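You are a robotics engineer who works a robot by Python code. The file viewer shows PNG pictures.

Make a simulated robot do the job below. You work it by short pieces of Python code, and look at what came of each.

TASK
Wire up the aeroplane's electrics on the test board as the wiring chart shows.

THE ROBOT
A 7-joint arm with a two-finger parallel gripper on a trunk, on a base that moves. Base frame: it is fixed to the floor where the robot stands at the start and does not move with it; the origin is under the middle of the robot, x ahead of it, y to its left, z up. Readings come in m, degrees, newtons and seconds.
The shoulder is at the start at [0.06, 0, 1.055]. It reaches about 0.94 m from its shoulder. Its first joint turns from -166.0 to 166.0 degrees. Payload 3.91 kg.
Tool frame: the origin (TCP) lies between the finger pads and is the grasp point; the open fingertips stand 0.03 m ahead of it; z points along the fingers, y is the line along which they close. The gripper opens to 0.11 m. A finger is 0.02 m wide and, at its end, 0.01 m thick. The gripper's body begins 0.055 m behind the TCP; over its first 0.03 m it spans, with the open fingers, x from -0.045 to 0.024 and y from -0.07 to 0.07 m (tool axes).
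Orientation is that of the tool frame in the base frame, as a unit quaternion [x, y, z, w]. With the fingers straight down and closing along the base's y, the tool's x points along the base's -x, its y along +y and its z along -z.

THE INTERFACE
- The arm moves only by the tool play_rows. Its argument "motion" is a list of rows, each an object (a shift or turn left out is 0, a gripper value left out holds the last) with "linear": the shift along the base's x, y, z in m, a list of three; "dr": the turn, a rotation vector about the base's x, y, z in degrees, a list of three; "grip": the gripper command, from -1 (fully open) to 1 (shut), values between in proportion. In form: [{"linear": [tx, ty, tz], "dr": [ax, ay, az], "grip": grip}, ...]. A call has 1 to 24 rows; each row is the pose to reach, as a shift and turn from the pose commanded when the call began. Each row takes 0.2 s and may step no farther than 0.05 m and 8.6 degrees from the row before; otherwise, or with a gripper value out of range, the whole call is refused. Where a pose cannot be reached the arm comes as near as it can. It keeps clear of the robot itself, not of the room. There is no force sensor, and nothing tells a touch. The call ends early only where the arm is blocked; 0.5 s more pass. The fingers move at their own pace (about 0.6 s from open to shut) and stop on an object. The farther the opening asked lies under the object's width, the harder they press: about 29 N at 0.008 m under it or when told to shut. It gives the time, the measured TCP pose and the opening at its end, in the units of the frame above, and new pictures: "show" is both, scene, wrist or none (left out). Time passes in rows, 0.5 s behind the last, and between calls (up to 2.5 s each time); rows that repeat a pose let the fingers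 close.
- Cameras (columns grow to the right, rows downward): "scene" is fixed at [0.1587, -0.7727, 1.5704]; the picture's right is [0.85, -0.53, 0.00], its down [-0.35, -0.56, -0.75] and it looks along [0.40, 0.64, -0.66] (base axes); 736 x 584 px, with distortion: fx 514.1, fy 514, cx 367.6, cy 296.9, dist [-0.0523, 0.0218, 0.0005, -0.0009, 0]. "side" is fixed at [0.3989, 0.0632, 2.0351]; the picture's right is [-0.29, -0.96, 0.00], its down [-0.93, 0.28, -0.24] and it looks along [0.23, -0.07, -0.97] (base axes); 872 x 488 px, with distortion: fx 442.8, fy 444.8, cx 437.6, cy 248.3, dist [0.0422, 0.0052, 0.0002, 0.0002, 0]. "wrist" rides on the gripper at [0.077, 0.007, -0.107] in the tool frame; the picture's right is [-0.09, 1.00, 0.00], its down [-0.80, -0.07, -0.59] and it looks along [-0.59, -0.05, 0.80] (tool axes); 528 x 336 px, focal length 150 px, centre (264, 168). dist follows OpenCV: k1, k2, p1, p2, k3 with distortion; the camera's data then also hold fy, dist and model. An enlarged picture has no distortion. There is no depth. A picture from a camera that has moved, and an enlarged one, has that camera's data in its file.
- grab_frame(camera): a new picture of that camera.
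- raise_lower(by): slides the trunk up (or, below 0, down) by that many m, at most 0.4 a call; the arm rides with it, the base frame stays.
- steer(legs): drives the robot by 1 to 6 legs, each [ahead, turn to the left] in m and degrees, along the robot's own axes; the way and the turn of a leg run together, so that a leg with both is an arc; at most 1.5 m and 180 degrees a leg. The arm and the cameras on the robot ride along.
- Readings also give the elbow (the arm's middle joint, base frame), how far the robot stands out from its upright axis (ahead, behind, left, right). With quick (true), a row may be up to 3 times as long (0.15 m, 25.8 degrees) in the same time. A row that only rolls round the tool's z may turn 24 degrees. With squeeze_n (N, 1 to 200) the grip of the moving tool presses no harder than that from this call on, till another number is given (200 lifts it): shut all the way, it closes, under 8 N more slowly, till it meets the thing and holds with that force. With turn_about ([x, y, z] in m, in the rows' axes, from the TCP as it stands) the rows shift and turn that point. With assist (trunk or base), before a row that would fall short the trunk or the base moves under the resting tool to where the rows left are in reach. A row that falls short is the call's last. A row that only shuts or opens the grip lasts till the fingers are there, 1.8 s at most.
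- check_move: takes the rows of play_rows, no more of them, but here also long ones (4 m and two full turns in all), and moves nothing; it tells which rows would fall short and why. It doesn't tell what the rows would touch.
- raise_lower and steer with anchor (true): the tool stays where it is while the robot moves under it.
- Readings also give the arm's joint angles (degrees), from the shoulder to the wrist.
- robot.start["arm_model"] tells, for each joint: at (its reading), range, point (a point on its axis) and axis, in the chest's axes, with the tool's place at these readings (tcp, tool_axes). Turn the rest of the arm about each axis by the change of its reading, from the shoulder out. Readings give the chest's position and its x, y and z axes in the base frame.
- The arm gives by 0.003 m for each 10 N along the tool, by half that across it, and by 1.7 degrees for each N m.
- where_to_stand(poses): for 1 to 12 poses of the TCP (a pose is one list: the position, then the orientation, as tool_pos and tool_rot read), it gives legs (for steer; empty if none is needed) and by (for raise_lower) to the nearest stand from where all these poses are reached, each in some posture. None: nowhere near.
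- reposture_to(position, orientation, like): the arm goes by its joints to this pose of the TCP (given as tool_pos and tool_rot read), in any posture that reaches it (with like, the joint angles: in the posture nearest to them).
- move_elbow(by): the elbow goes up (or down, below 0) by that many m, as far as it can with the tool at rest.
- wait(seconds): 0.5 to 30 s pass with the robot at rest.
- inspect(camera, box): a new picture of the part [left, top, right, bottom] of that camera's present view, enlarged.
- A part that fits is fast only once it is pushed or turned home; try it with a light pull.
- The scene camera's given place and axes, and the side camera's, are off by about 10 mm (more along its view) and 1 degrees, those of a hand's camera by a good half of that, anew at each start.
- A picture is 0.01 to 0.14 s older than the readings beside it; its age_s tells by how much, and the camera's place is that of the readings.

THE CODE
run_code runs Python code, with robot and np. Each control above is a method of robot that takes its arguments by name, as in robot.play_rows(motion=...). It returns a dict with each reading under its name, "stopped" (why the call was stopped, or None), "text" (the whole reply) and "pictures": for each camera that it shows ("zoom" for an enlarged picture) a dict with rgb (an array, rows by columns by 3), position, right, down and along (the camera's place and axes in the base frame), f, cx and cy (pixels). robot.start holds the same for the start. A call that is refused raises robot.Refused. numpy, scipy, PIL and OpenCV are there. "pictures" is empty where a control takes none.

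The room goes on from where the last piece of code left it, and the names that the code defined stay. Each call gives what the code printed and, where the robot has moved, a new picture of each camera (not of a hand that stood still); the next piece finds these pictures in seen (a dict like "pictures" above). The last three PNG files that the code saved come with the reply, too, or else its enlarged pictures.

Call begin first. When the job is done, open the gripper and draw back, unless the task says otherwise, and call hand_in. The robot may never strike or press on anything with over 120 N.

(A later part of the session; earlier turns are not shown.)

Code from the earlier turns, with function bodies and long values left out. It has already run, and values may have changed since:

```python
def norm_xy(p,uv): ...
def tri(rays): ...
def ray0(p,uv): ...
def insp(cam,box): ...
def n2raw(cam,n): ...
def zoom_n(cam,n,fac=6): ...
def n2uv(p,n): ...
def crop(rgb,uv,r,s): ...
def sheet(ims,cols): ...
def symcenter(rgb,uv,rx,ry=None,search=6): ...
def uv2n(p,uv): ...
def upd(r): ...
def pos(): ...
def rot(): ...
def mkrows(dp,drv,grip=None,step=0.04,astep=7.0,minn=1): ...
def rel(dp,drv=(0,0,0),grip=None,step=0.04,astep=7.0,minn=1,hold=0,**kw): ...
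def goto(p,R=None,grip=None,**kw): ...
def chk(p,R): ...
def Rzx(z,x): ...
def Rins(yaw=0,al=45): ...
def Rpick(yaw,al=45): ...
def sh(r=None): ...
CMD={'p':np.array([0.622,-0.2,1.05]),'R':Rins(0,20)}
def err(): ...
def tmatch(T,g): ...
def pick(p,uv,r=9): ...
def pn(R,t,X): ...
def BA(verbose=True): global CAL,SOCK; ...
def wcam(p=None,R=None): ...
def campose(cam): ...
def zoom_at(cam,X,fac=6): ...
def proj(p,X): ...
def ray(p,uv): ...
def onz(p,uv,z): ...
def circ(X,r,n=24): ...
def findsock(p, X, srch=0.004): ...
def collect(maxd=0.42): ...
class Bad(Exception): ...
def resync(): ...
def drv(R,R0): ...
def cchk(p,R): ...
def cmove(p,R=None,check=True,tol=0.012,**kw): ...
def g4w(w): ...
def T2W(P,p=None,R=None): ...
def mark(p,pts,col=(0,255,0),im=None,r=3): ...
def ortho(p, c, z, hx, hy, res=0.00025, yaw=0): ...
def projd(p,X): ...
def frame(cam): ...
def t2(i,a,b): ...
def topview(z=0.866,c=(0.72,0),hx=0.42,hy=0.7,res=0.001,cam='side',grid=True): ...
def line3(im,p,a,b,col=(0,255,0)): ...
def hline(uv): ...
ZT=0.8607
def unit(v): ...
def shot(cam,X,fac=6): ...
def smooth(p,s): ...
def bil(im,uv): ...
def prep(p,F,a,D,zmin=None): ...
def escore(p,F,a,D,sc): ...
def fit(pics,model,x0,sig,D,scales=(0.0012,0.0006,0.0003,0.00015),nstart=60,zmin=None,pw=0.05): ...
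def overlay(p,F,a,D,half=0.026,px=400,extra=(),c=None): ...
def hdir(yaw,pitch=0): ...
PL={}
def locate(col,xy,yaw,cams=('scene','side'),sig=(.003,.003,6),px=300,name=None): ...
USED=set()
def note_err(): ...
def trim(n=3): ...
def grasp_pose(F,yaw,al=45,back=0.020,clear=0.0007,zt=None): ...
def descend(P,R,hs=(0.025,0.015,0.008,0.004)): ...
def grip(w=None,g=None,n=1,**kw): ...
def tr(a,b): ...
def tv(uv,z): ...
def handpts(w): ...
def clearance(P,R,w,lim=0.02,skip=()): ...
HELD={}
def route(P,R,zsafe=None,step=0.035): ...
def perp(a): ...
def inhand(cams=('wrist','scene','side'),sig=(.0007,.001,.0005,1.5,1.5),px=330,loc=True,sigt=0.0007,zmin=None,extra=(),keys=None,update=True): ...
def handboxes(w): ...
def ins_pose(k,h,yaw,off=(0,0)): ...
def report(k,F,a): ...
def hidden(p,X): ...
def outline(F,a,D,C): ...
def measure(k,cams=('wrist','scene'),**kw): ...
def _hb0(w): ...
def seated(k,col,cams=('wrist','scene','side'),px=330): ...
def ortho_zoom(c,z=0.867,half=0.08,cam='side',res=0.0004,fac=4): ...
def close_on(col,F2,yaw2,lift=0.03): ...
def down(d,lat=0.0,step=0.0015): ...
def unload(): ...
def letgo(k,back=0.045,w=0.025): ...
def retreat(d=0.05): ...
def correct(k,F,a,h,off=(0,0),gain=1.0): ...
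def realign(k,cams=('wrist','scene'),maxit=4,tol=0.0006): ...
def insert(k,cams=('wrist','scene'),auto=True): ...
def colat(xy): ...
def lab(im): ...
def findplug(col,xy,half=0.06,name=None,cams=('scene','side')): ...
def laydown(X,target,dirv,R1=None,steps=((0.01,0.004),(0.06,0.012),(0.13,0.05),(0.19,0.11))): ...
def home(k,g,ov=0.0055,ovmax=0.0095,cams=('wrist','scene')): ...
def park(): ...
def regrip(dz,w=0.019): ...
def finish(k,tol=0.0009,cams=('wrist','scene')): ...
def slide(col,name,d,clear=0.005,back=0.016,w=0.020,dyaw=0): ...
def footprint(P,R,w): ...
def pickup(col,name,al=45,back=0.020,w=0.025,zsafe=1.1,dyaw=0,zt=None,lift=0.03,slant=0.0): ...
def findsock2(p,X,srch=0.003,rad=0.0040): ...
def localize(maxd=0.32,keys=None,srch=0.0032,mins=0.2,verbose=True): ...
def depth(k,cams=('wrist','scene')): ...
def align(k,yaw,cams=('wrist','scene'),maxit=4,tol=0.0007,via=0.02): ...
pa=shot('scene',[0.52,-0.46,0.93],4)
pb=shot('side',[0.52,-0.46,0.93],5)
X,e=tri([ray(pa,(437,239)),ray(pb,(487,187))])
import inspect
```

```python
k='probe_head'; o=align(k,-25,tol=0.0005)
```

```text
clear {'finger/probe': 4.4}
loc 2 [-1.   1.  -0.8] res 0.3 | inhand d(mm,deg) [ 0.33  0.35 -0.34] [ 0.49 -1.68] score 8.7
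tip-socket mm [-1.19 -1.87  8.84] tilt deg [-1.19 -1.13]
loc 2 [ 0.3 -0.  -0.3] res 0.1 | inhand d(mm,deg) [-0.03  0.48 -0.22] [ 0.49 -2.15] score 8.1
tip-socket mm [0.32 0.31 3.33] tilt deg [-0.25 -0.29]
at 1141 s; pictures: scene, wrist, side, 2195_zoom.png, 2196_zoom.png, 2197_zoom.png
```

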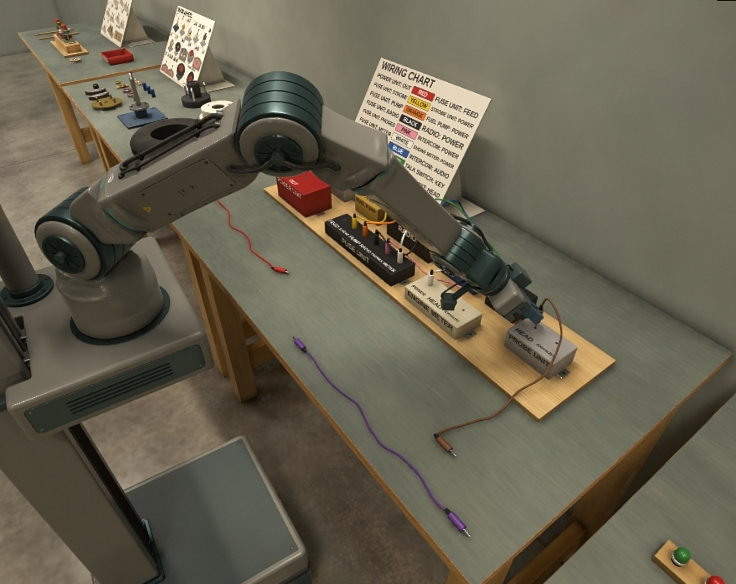

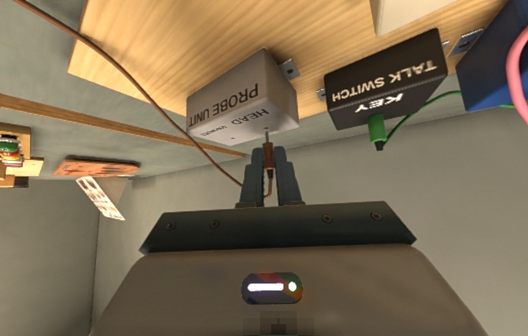

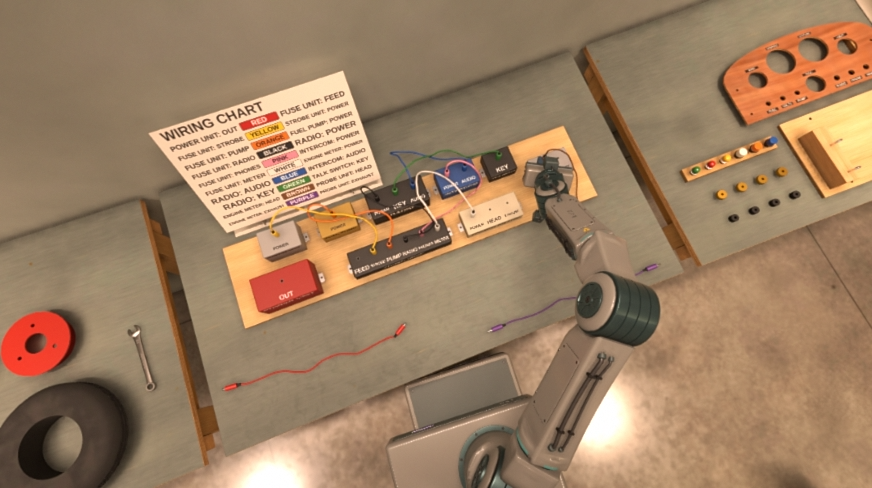

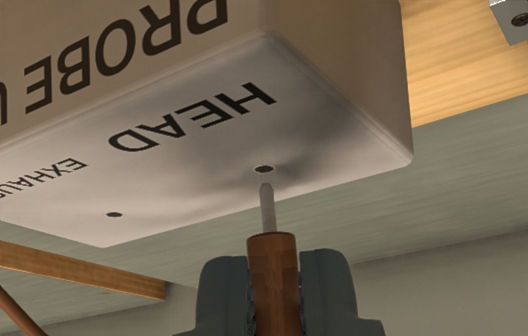

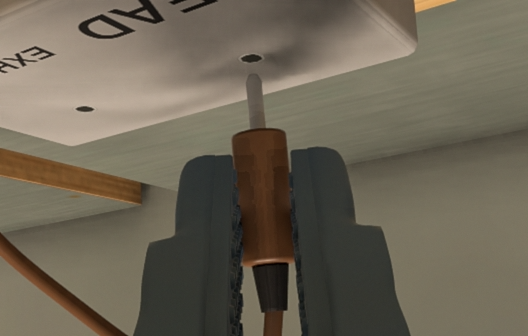

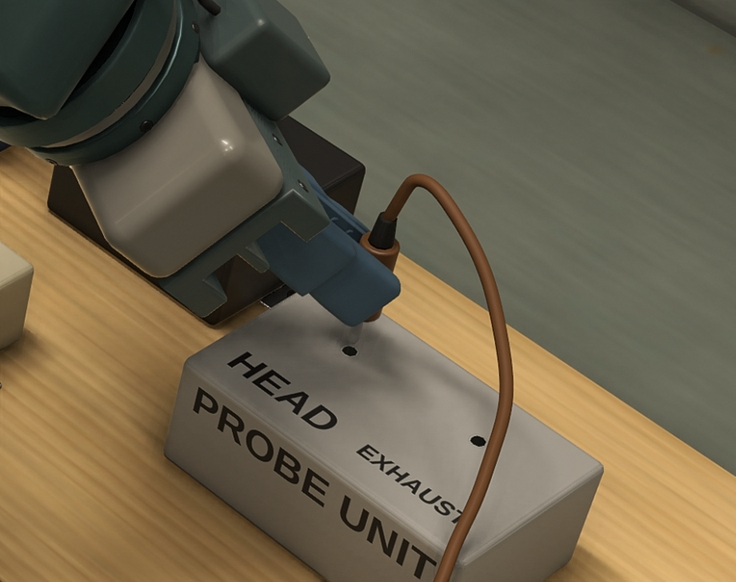

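```python
g=finish(k)
```

```text
loc 2 [-0.   0.5 -0.6] res 0.2 | inhand d(mm,deg) [ 0.14 -0.02  0.29] [-0.14  0.05] score 8.6
  shoulder above face mm 9.51 lateral [ 0.5 -0. ] err [ 0.2 -1.7  2.7]
  entered mm 4.5 of 6.0
loc 1 [ 0.7  1.  -0.2] res 0.1 | inhand d(mm,deg) [-0.62 -0.05  0.37] [0.13 0.5 ] score 5.6
  shoulder above face mm -0.37 lateral [ 1.3 -0.5] err [-2.  -1.8  7.6]
SEATED probe_head brown shoulder above face mm -0.51 xy [ 0.22 -0.08] tilt [-1.2  0.5] score 16.7
at 1150 s; pictures: scene, wrist, side, a.png
```

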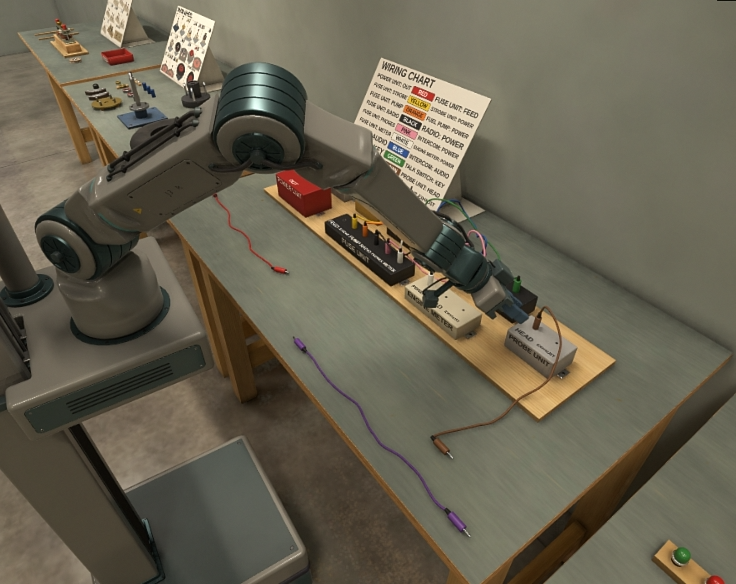

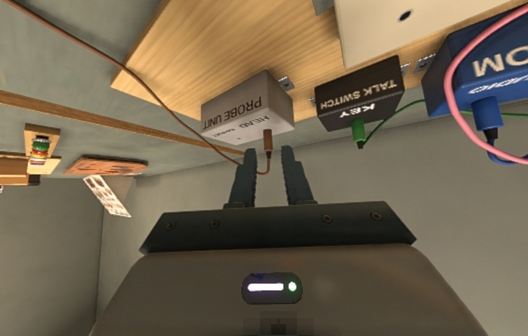

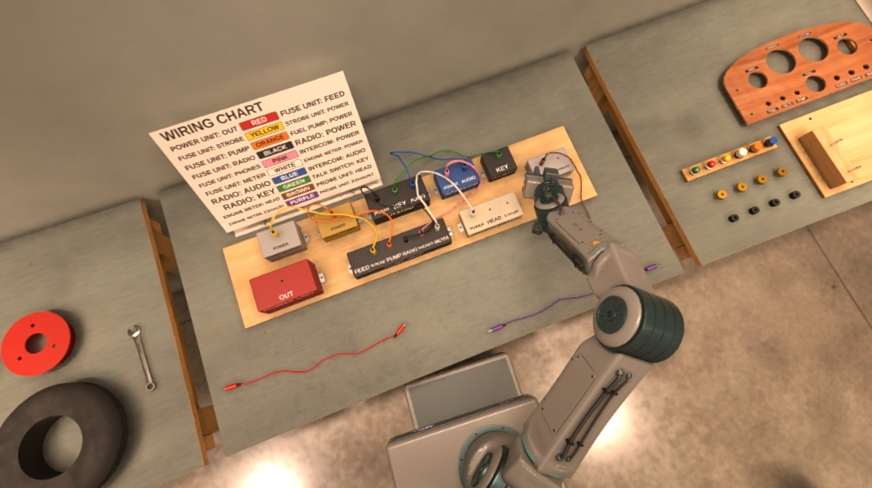

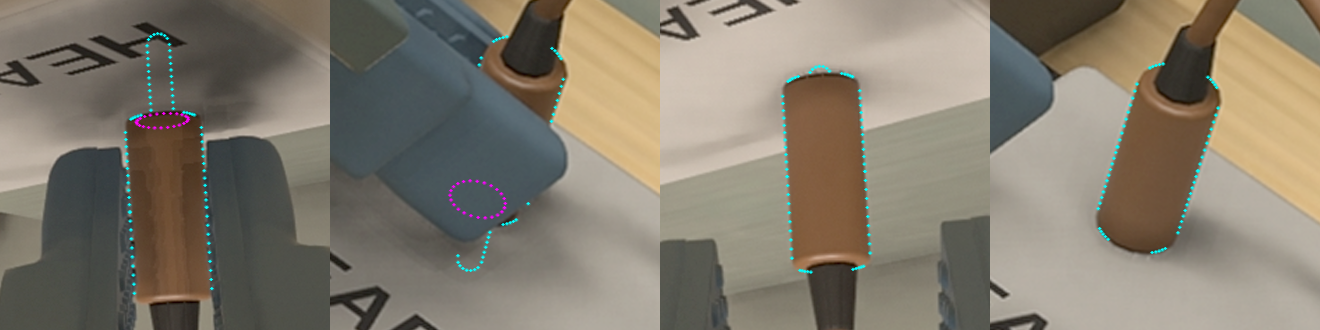

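```python
retreat(0.05); park()
print(onz(seen['scene'] if False else shot('scene',np.array([0.5,-0.45,ZT]),1),(443,448),ZT+0.006) if False else '')
findplug('brown',(0.50,-0.455),name='br2')
print({k:(v if not isinstance(v,(list,dict)) else '..') for k,v in PL['br2'].items()} if isinstance(PL['br2'],dict) else PL['br2'])
```

```text
parked [55.1, 6.6, -1.9, 100.7, 3.4, 68.6, -38.2]

brown [ 0.4982 -0.4521  0.8667] -85.8 14.0
(array([ 0.4982, -0.4521,  0.8667]), np.float64(-85.8286347706653))
at 1160 s; pictures: scene, wrist, side, 2225_zoom.png, 2226_zoom.png, 2227_zoom.png
```

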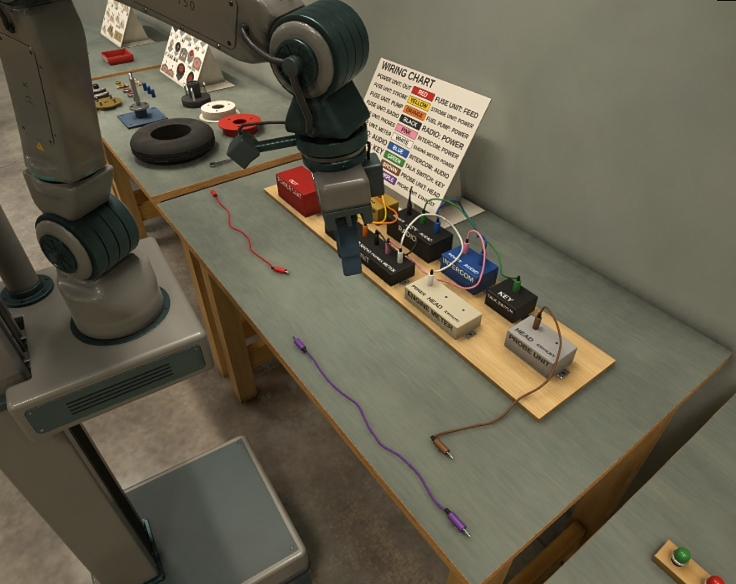

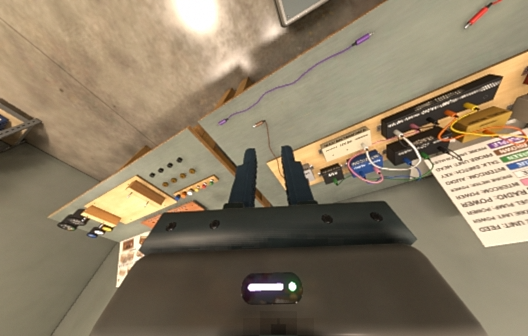

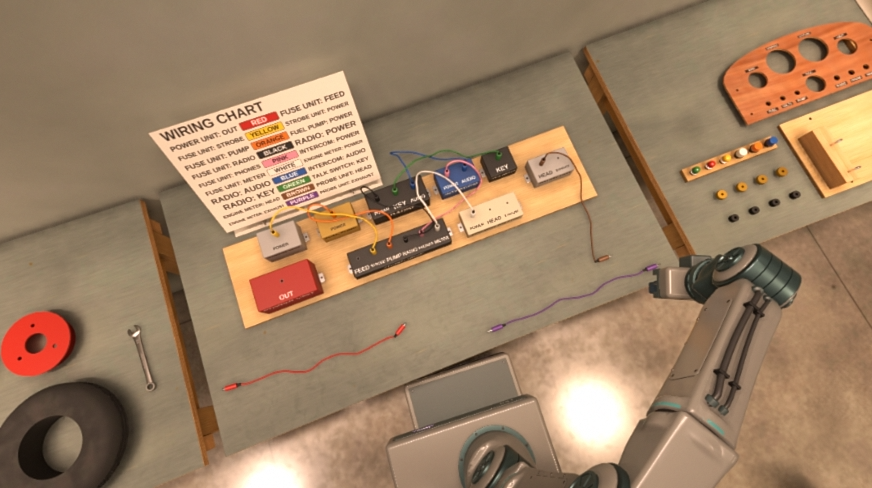

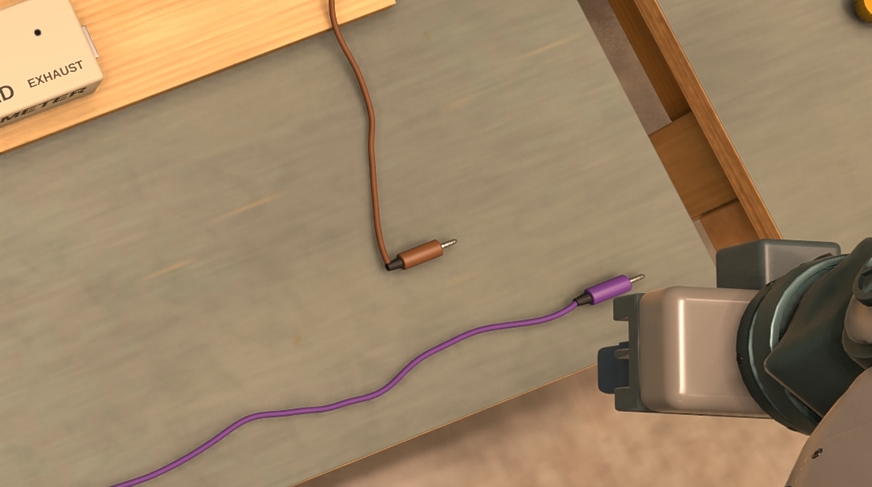

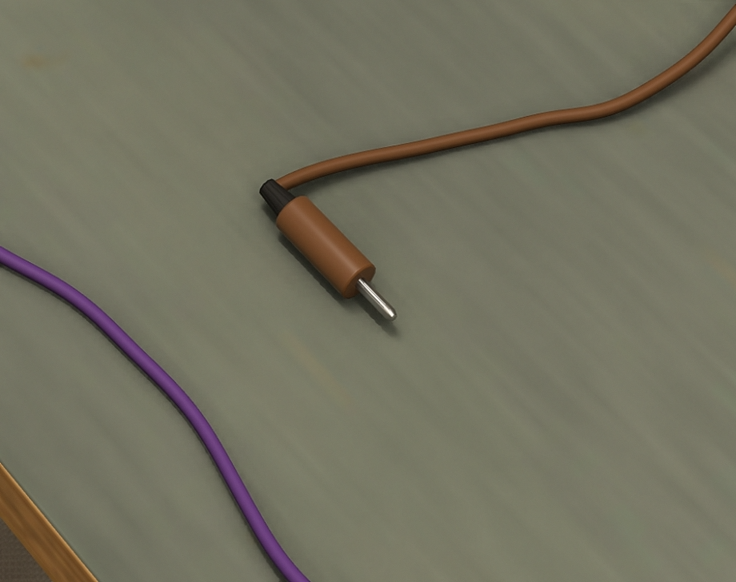

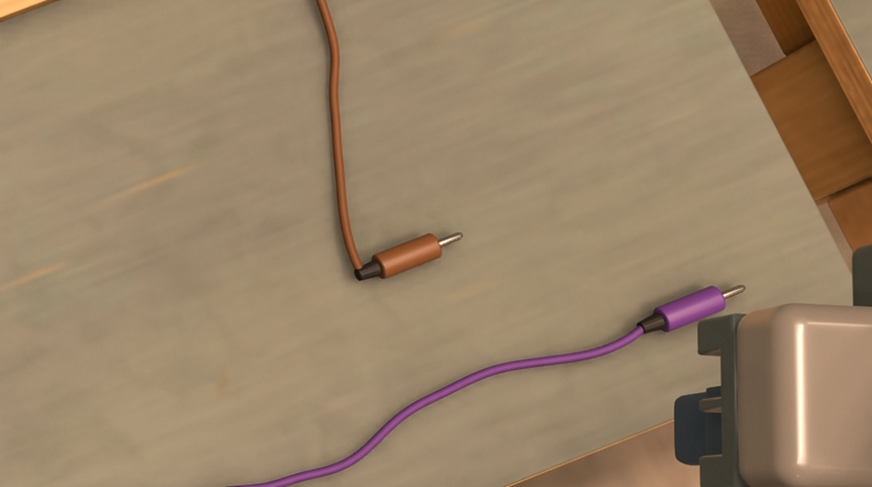

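```python
pickup('brown','br2',w=0.022,back=0.0195)
```

```text
clear {'finger/table': 0.7}
brown [ 0.4991 -0.4514  0.8667] -85.2 6.0
wrist-fixed [0.9 0.7 0. ]
(array([ 1.2,  1. , -0.1]), array([ 0.15, -0.17,  0.29]))
brown [ 0.5004 -0.45    0.8667] -85.9 5.7
along shift -1.0
width 0.0106 (array([ 1.4,  1. , -0.3]), array([ 0.26, -0.09, -0.18]))
loc NONE
inhand d(mm,deg) [-1.13 -0.37 -0.14] [-0.24  0.41] score 9.3
at 1175 s; pictures: scene, wrist, side, 2243_zoom.png, 2247_zoom.png, 2248_zoom.png
```

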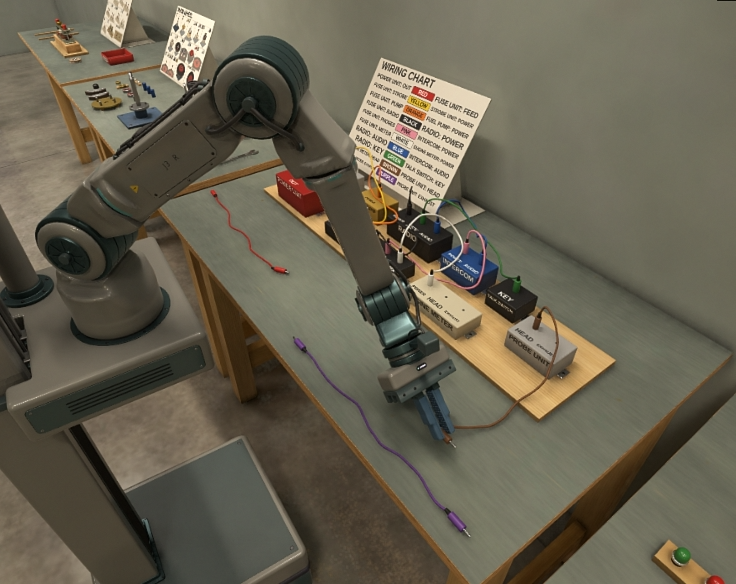

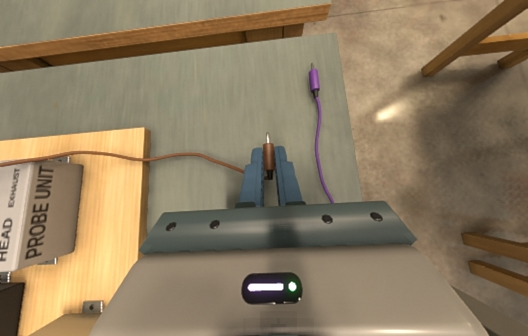

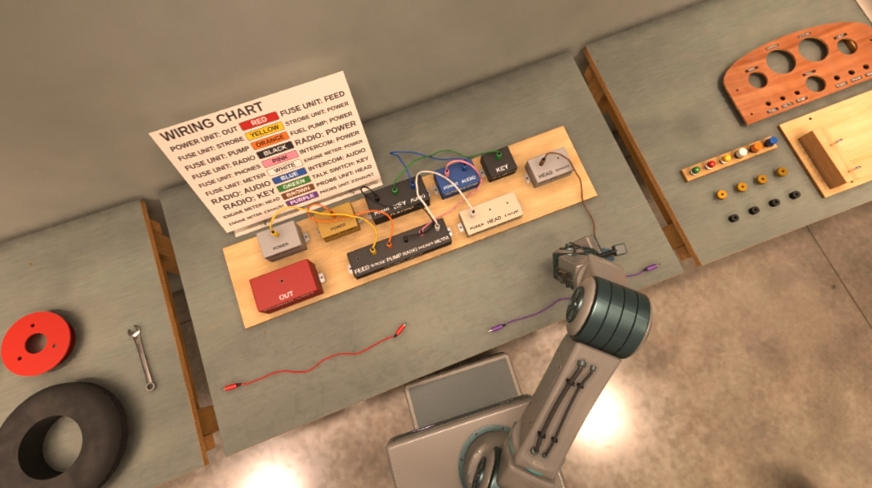

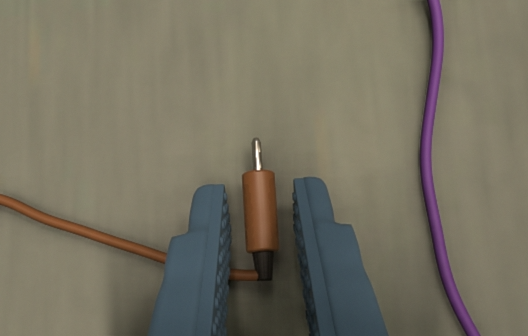

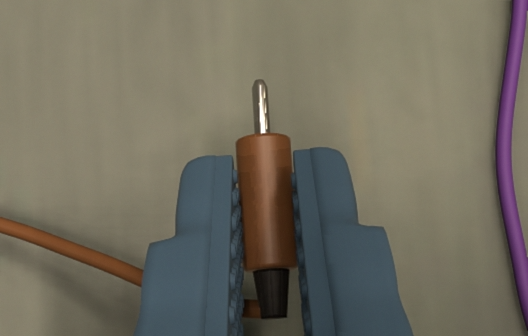

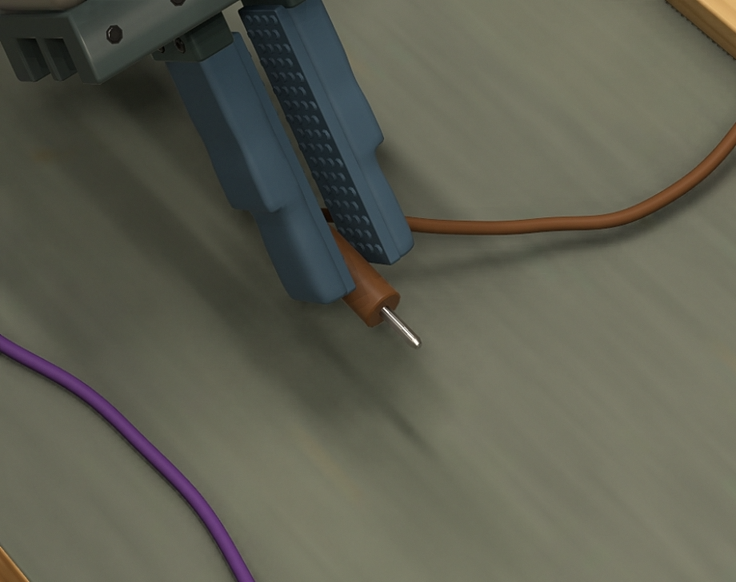

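```python
cmove((0.55,-0.39,1.03),Rpick(-88,60),step=0.025)
cmove((0.62,-0.30,1.10),Rins(-40,20),step=0.025)
cmove((0.70,-0.17,1.13),Rins(-25,45),step=0.02)
print(err())
```

```text
(array([1.5, 0.7, 0.6]), array([-0.06,  0.08, -0.16]))
at 1183 s; pictures: scene, wrist, side
```

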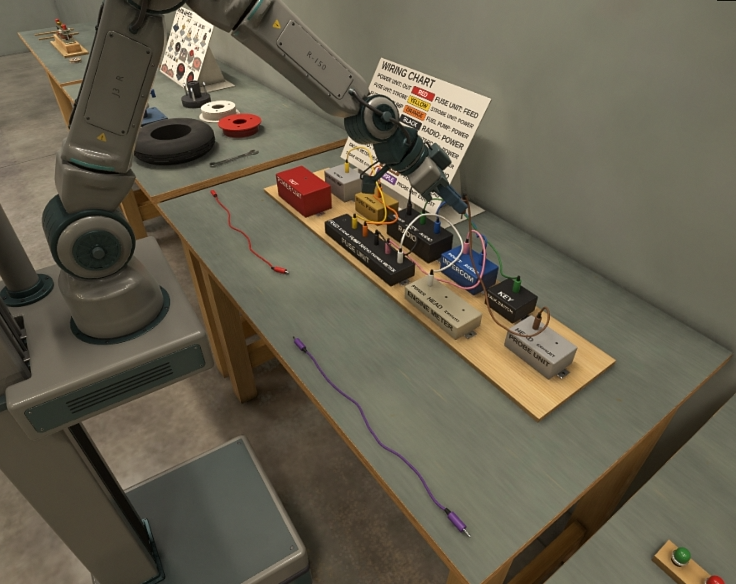

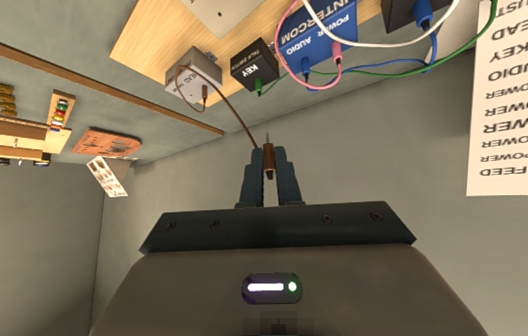

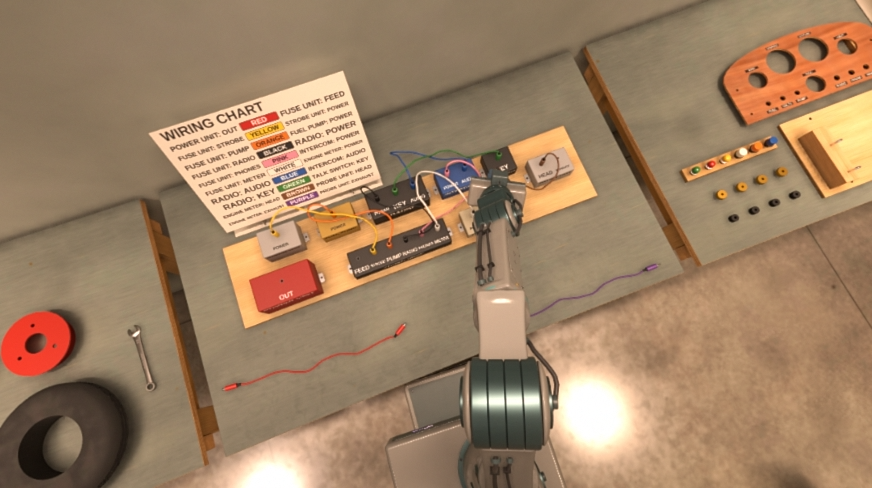

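```python
a=shot('scene',np.array([0.76,-0.30,0.97]),4); b=shot('side',np.array([0.76,-0.30,0.95]),5)
```

```text
at 1183 s; pictures: 2257_zoom.png, 2258_zoom.png
```

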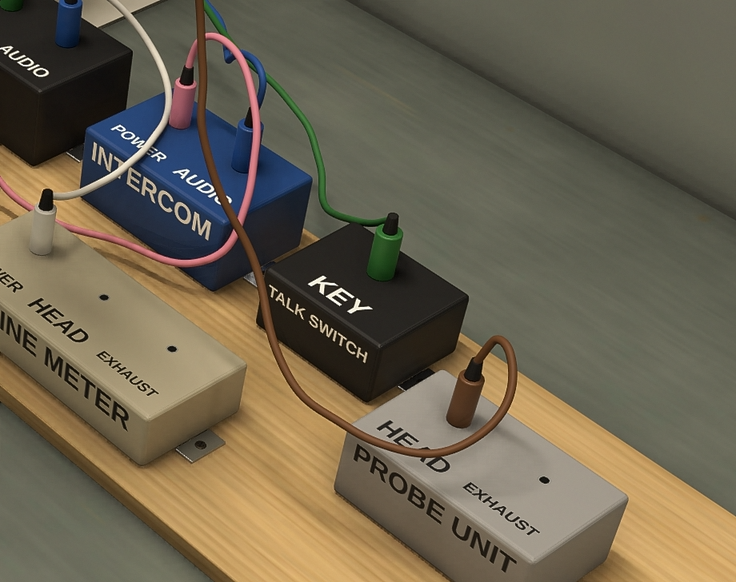

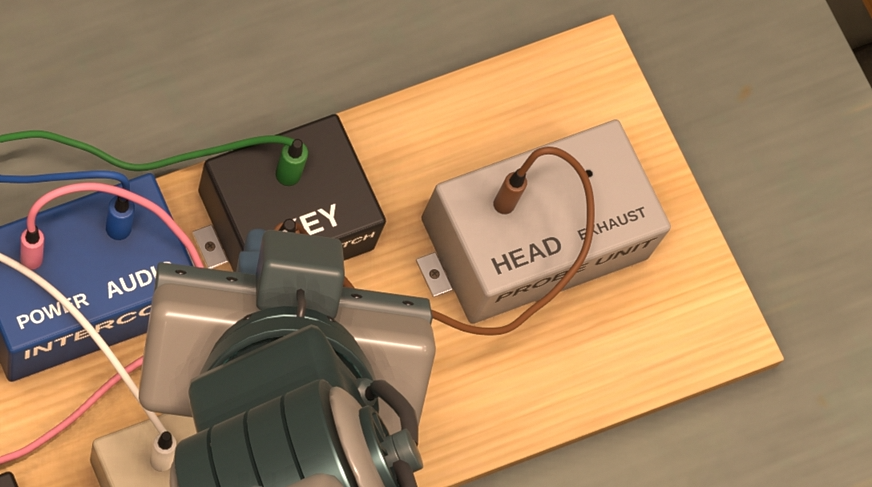

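```python
cmove((0.79,-0.085,1.14),Rins(-25,45),step=0.015,hold=4)
a=shot('scene',np.array([0.78,-0.27,0.99]),4); b=shot('side',np.array([0.78,-0.30,0.95]),5)
```

```text
at 1186 s; pictures: scene, wrist, side, 2261_zoom.png, 2262_zoom.png
```

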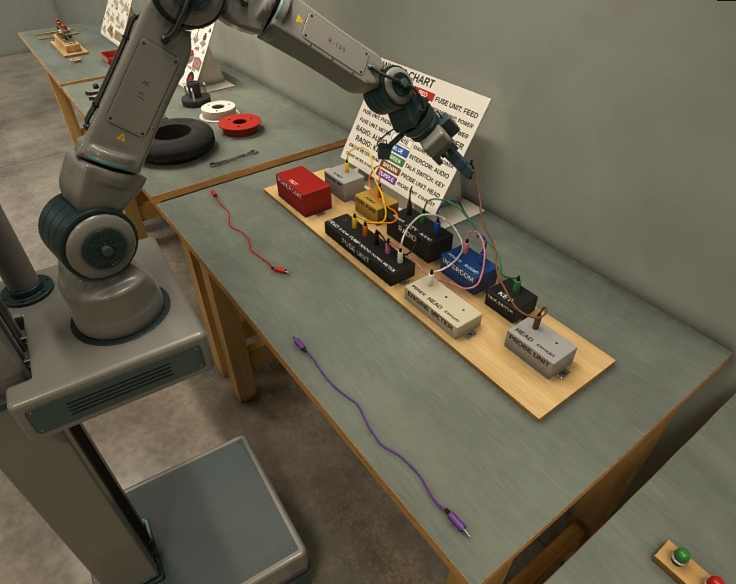

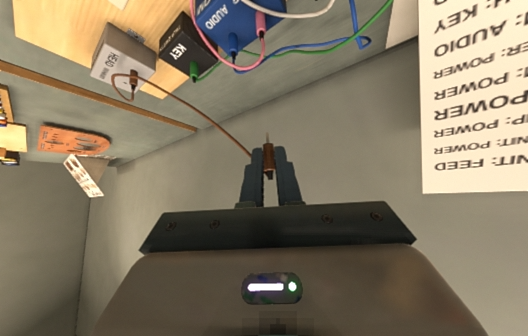

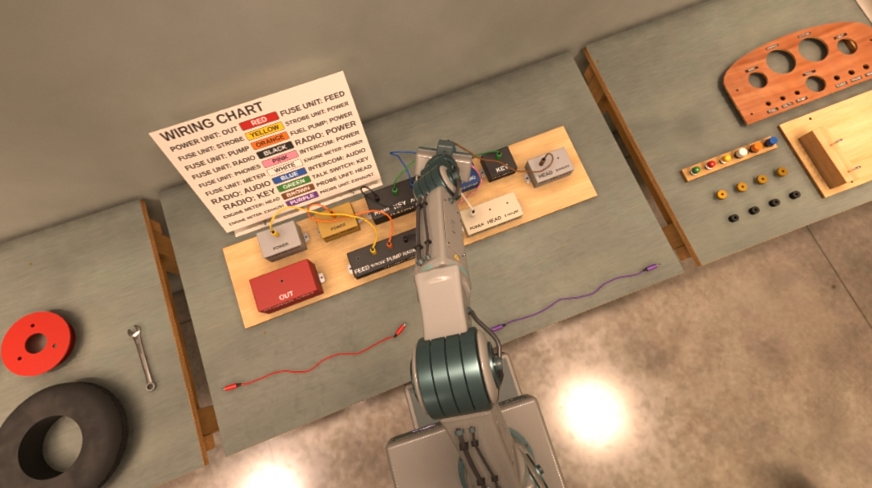

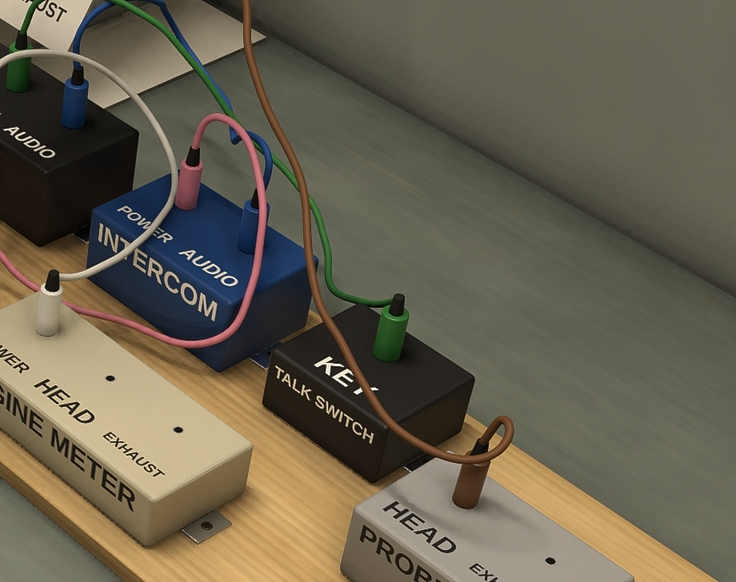

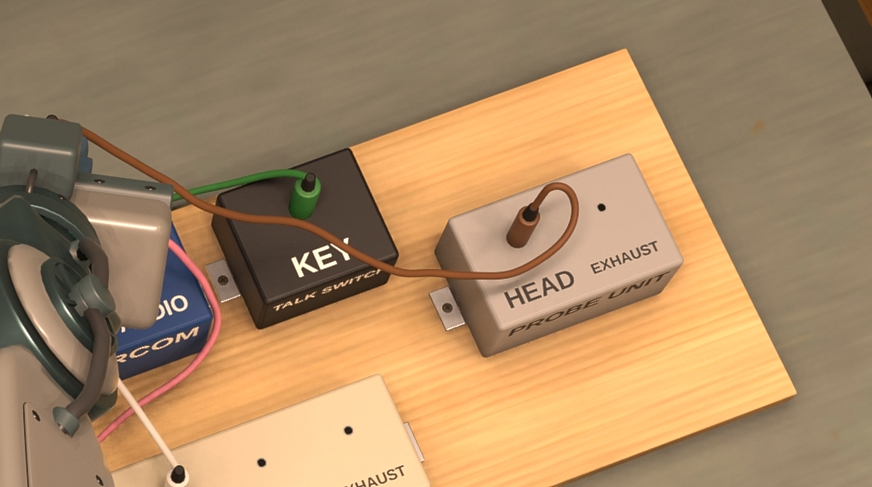

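```python
cmove((0.76,-0.17,1.10),Rins(-20,45),step=0.015)
cmove((0.73,-0.185,1.05),Rins(-18,45),step=0.015)
cmove((0.69,-0.178,1.00),Rins(-15,45),step=0.015,hold=3)
a=shot('scene',np.array([0.75,-0.27,0.95]),4)
```

```text
at 1191 s; pictures: scene, wrist, side, 2270_zoom.png
```

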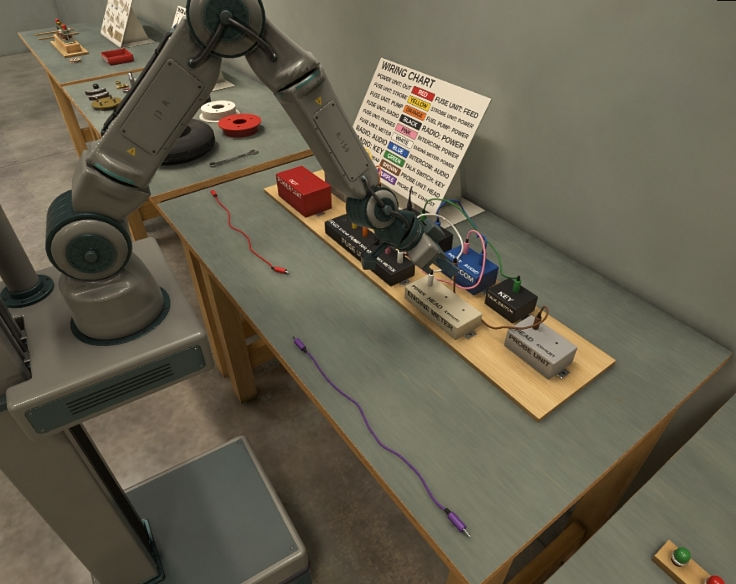

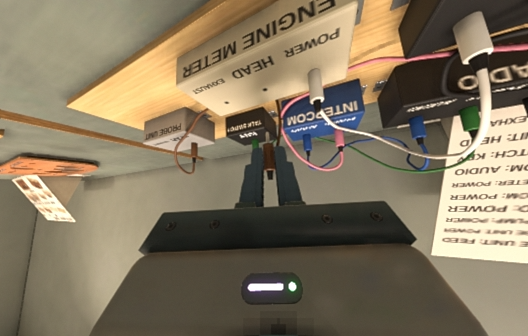

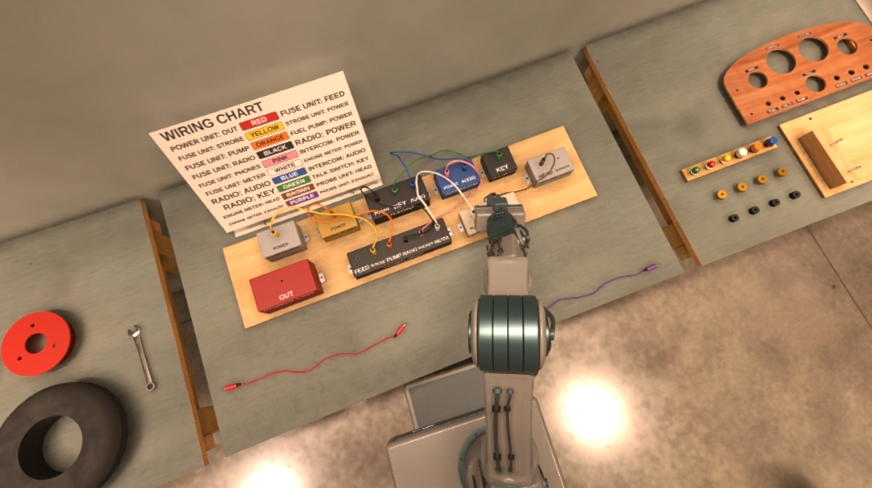

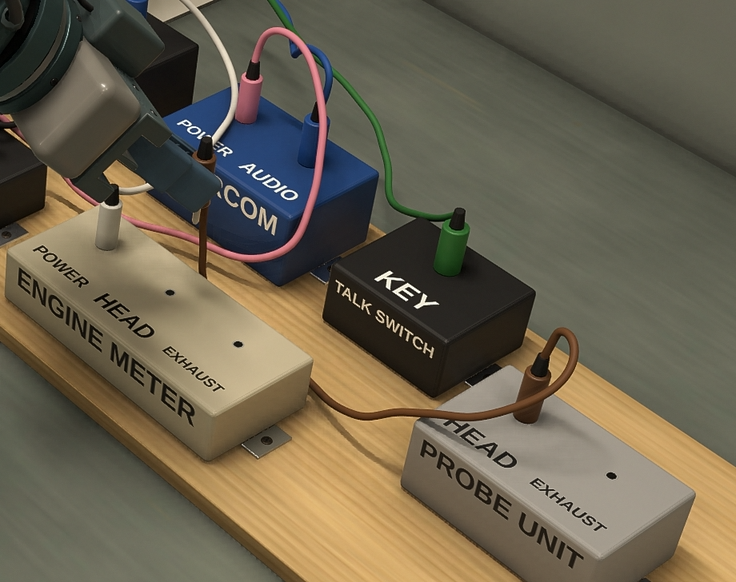

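```python
k='em_head'; o=align(k,-12,tol=0.0005)
```

```text
clear {'finger/em': 4.8, 'finger/plug em_power': 8.6}
loc 2 [0.3 0.1 0.5] res 0.3 | inhand d(mm,deg) [ 0.97 -0.63 -0.17] [0.46 0.13] score 8.4
tip-socket mm [-0.72 -0.27 10.47] tilt deg [-0.22  0.06]
loc 2 [ 1.1 -0.1  0.8] res 0.2 | inhand d(mm,deg) [ 0.74 -0.22 -0.02] [ 1.1  -0.31] score 7.9
tip-socket mm [-1.41  0.15  1.67] tilt deg [-1.03 -0.15]
loc 2 [ 0.1 -1.2  0.4] res 0.1 | inhand d(mm,deg) [ 0.71 -0.5  -0.06] [ 0.54 -0.1 ] score 8.4
tip-socket mm [ 0.42 -0.43  2.12] tilt deg [ 0.44 -0.04]
loc 2 [-0.2  0.9  0. ] res 0.1 | inhand d(mm,deg) [ 0.9  -0.58 -0.05] [ 0.77 -0.17] score 7.8
tip-socket mm [0.91 0.45 2.03] tilt deg [ 0.19 -0.06]
at 1198 s; pictures: scene, wrist, side, 2289_zoom.png, 2290_zoom.png, 2291_zoom.png
```

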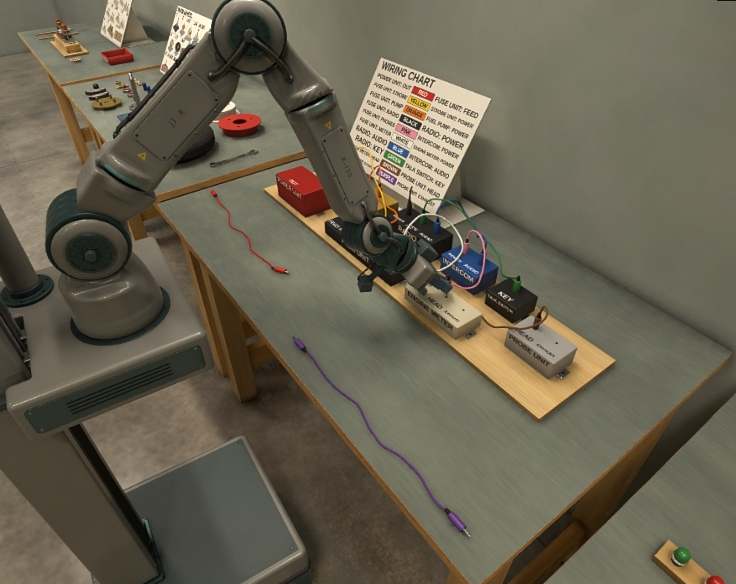

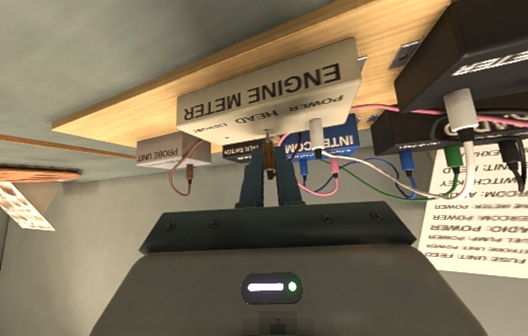

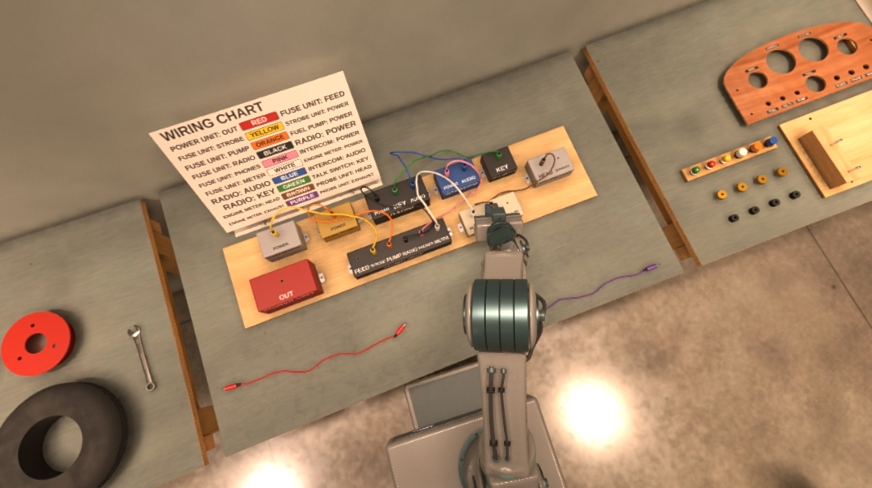

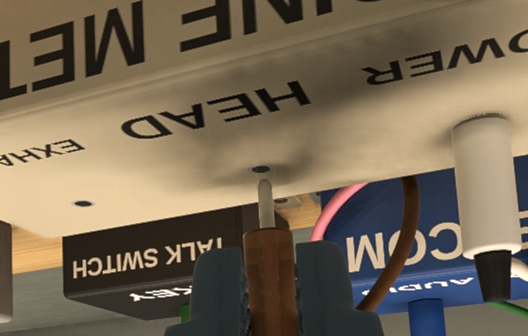

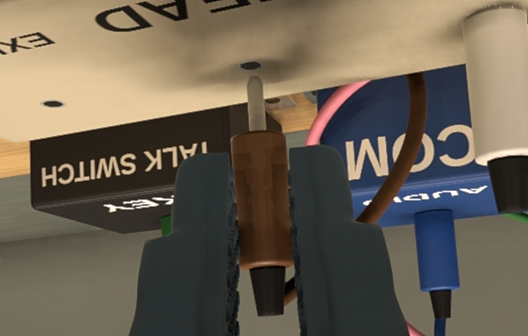

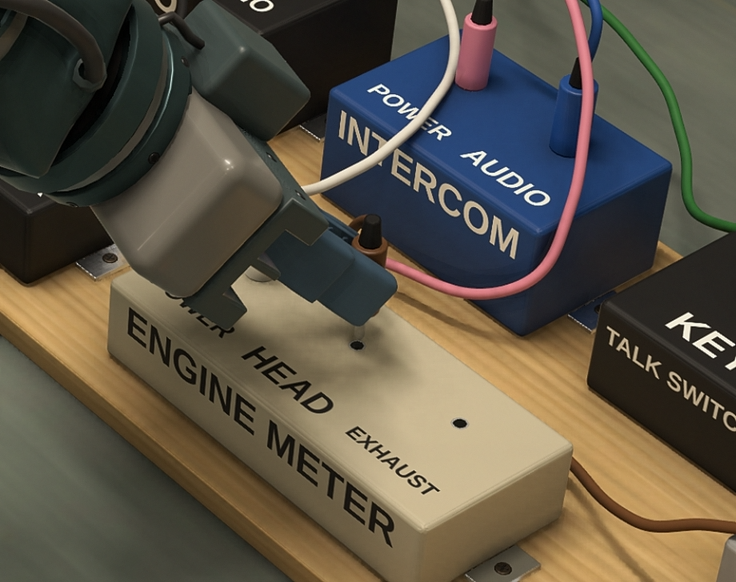

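```python
g=finish(k,tol=0.0008)
```

```text
loc 2 [-0.8 -0.6 -0.5] res 0.1 | inhand d(mm,deg) [ 0.29 -0.08  0.  ] [-0.41  0.06] score 8.0
tip-socket mm [-0.37  0.14  1.92] tilt deg [ 0.6 -0.1]
loc 2 [-0.1  0.7  0.6] res 0.3 | inhand d(mm,deg) [-0.12  0.3   0.02] [ 0.16 -0.1 ] score 7.4
  shoulder above face mm 9.91 lateral [-0.2  0.1] err [-0.  -0.5  1.2]
  entered mm 4.1 of 6.0
loc 1 [-0.  -0.4  0.6] res 0.0 | inhand d(mm,deg) [0.32 0.11 0.11] [ 0.04 -0.03] score 5.7
  shoulder above face mm -0.8 lateral [ 0.5 -0.2] err [-0.7  0.5  5.8]
SEATED em_head brown shoulder above face mm -0.41 xy [-0.07 -0.15] tilt [-0.1  0.3] score 16.3
at 1208 s; pictures: scene, wrist, side, a.png
```

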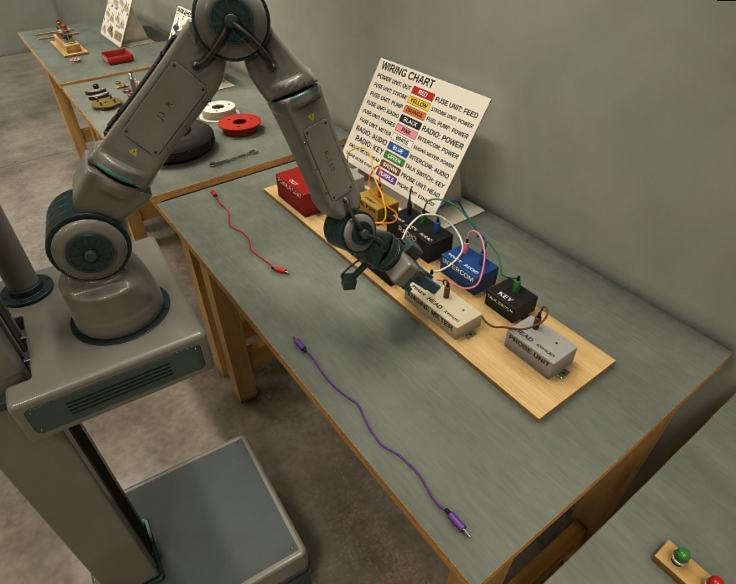

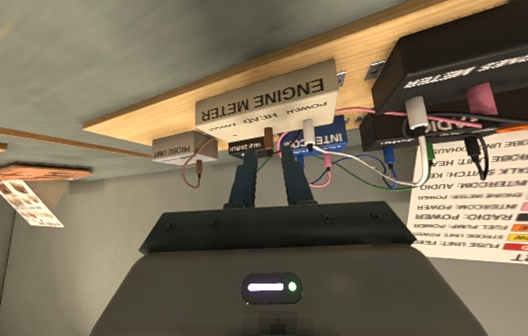

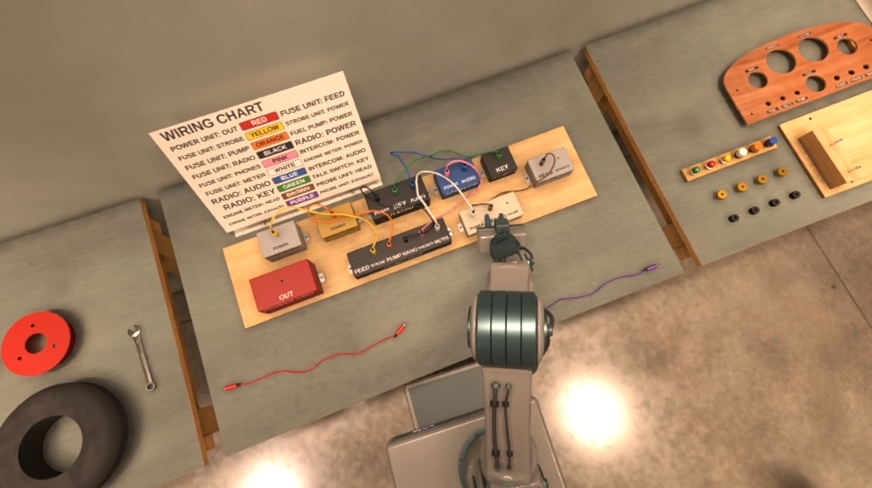

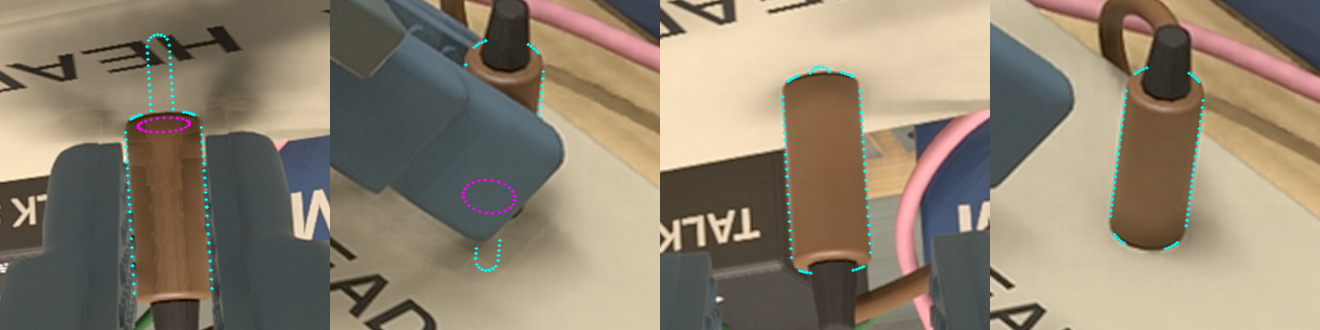

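```python
retreat(0.05); park()
findplug('purple',(0.406,-0.107),name='pu1')
findplug('purple',(0.439,-0.55),name='pu2')
print(PL['pu1'],PL['pu2'])
```

```text
parked [58.1, 6.8, 1.2, 100.4, 3.2, 68.9, -38.1]
purple [ 0.4046 -0.0945  0.8667] 94.2 14.0
purple [ 0.4396 -0.5636  0.8667] -85.7 11.2
(array([ 0.4046, -0.0945,  0.8667]), np.float64(94.15455051618589)) (array([ 0.4396, -0.5636,  0.8667]), np.float64(-85.7370221613764))
at 1219 s; pictures: scene, wrist, side, 2325_zoom.png, 2326_zoom.png, 2327_zoom.png
```

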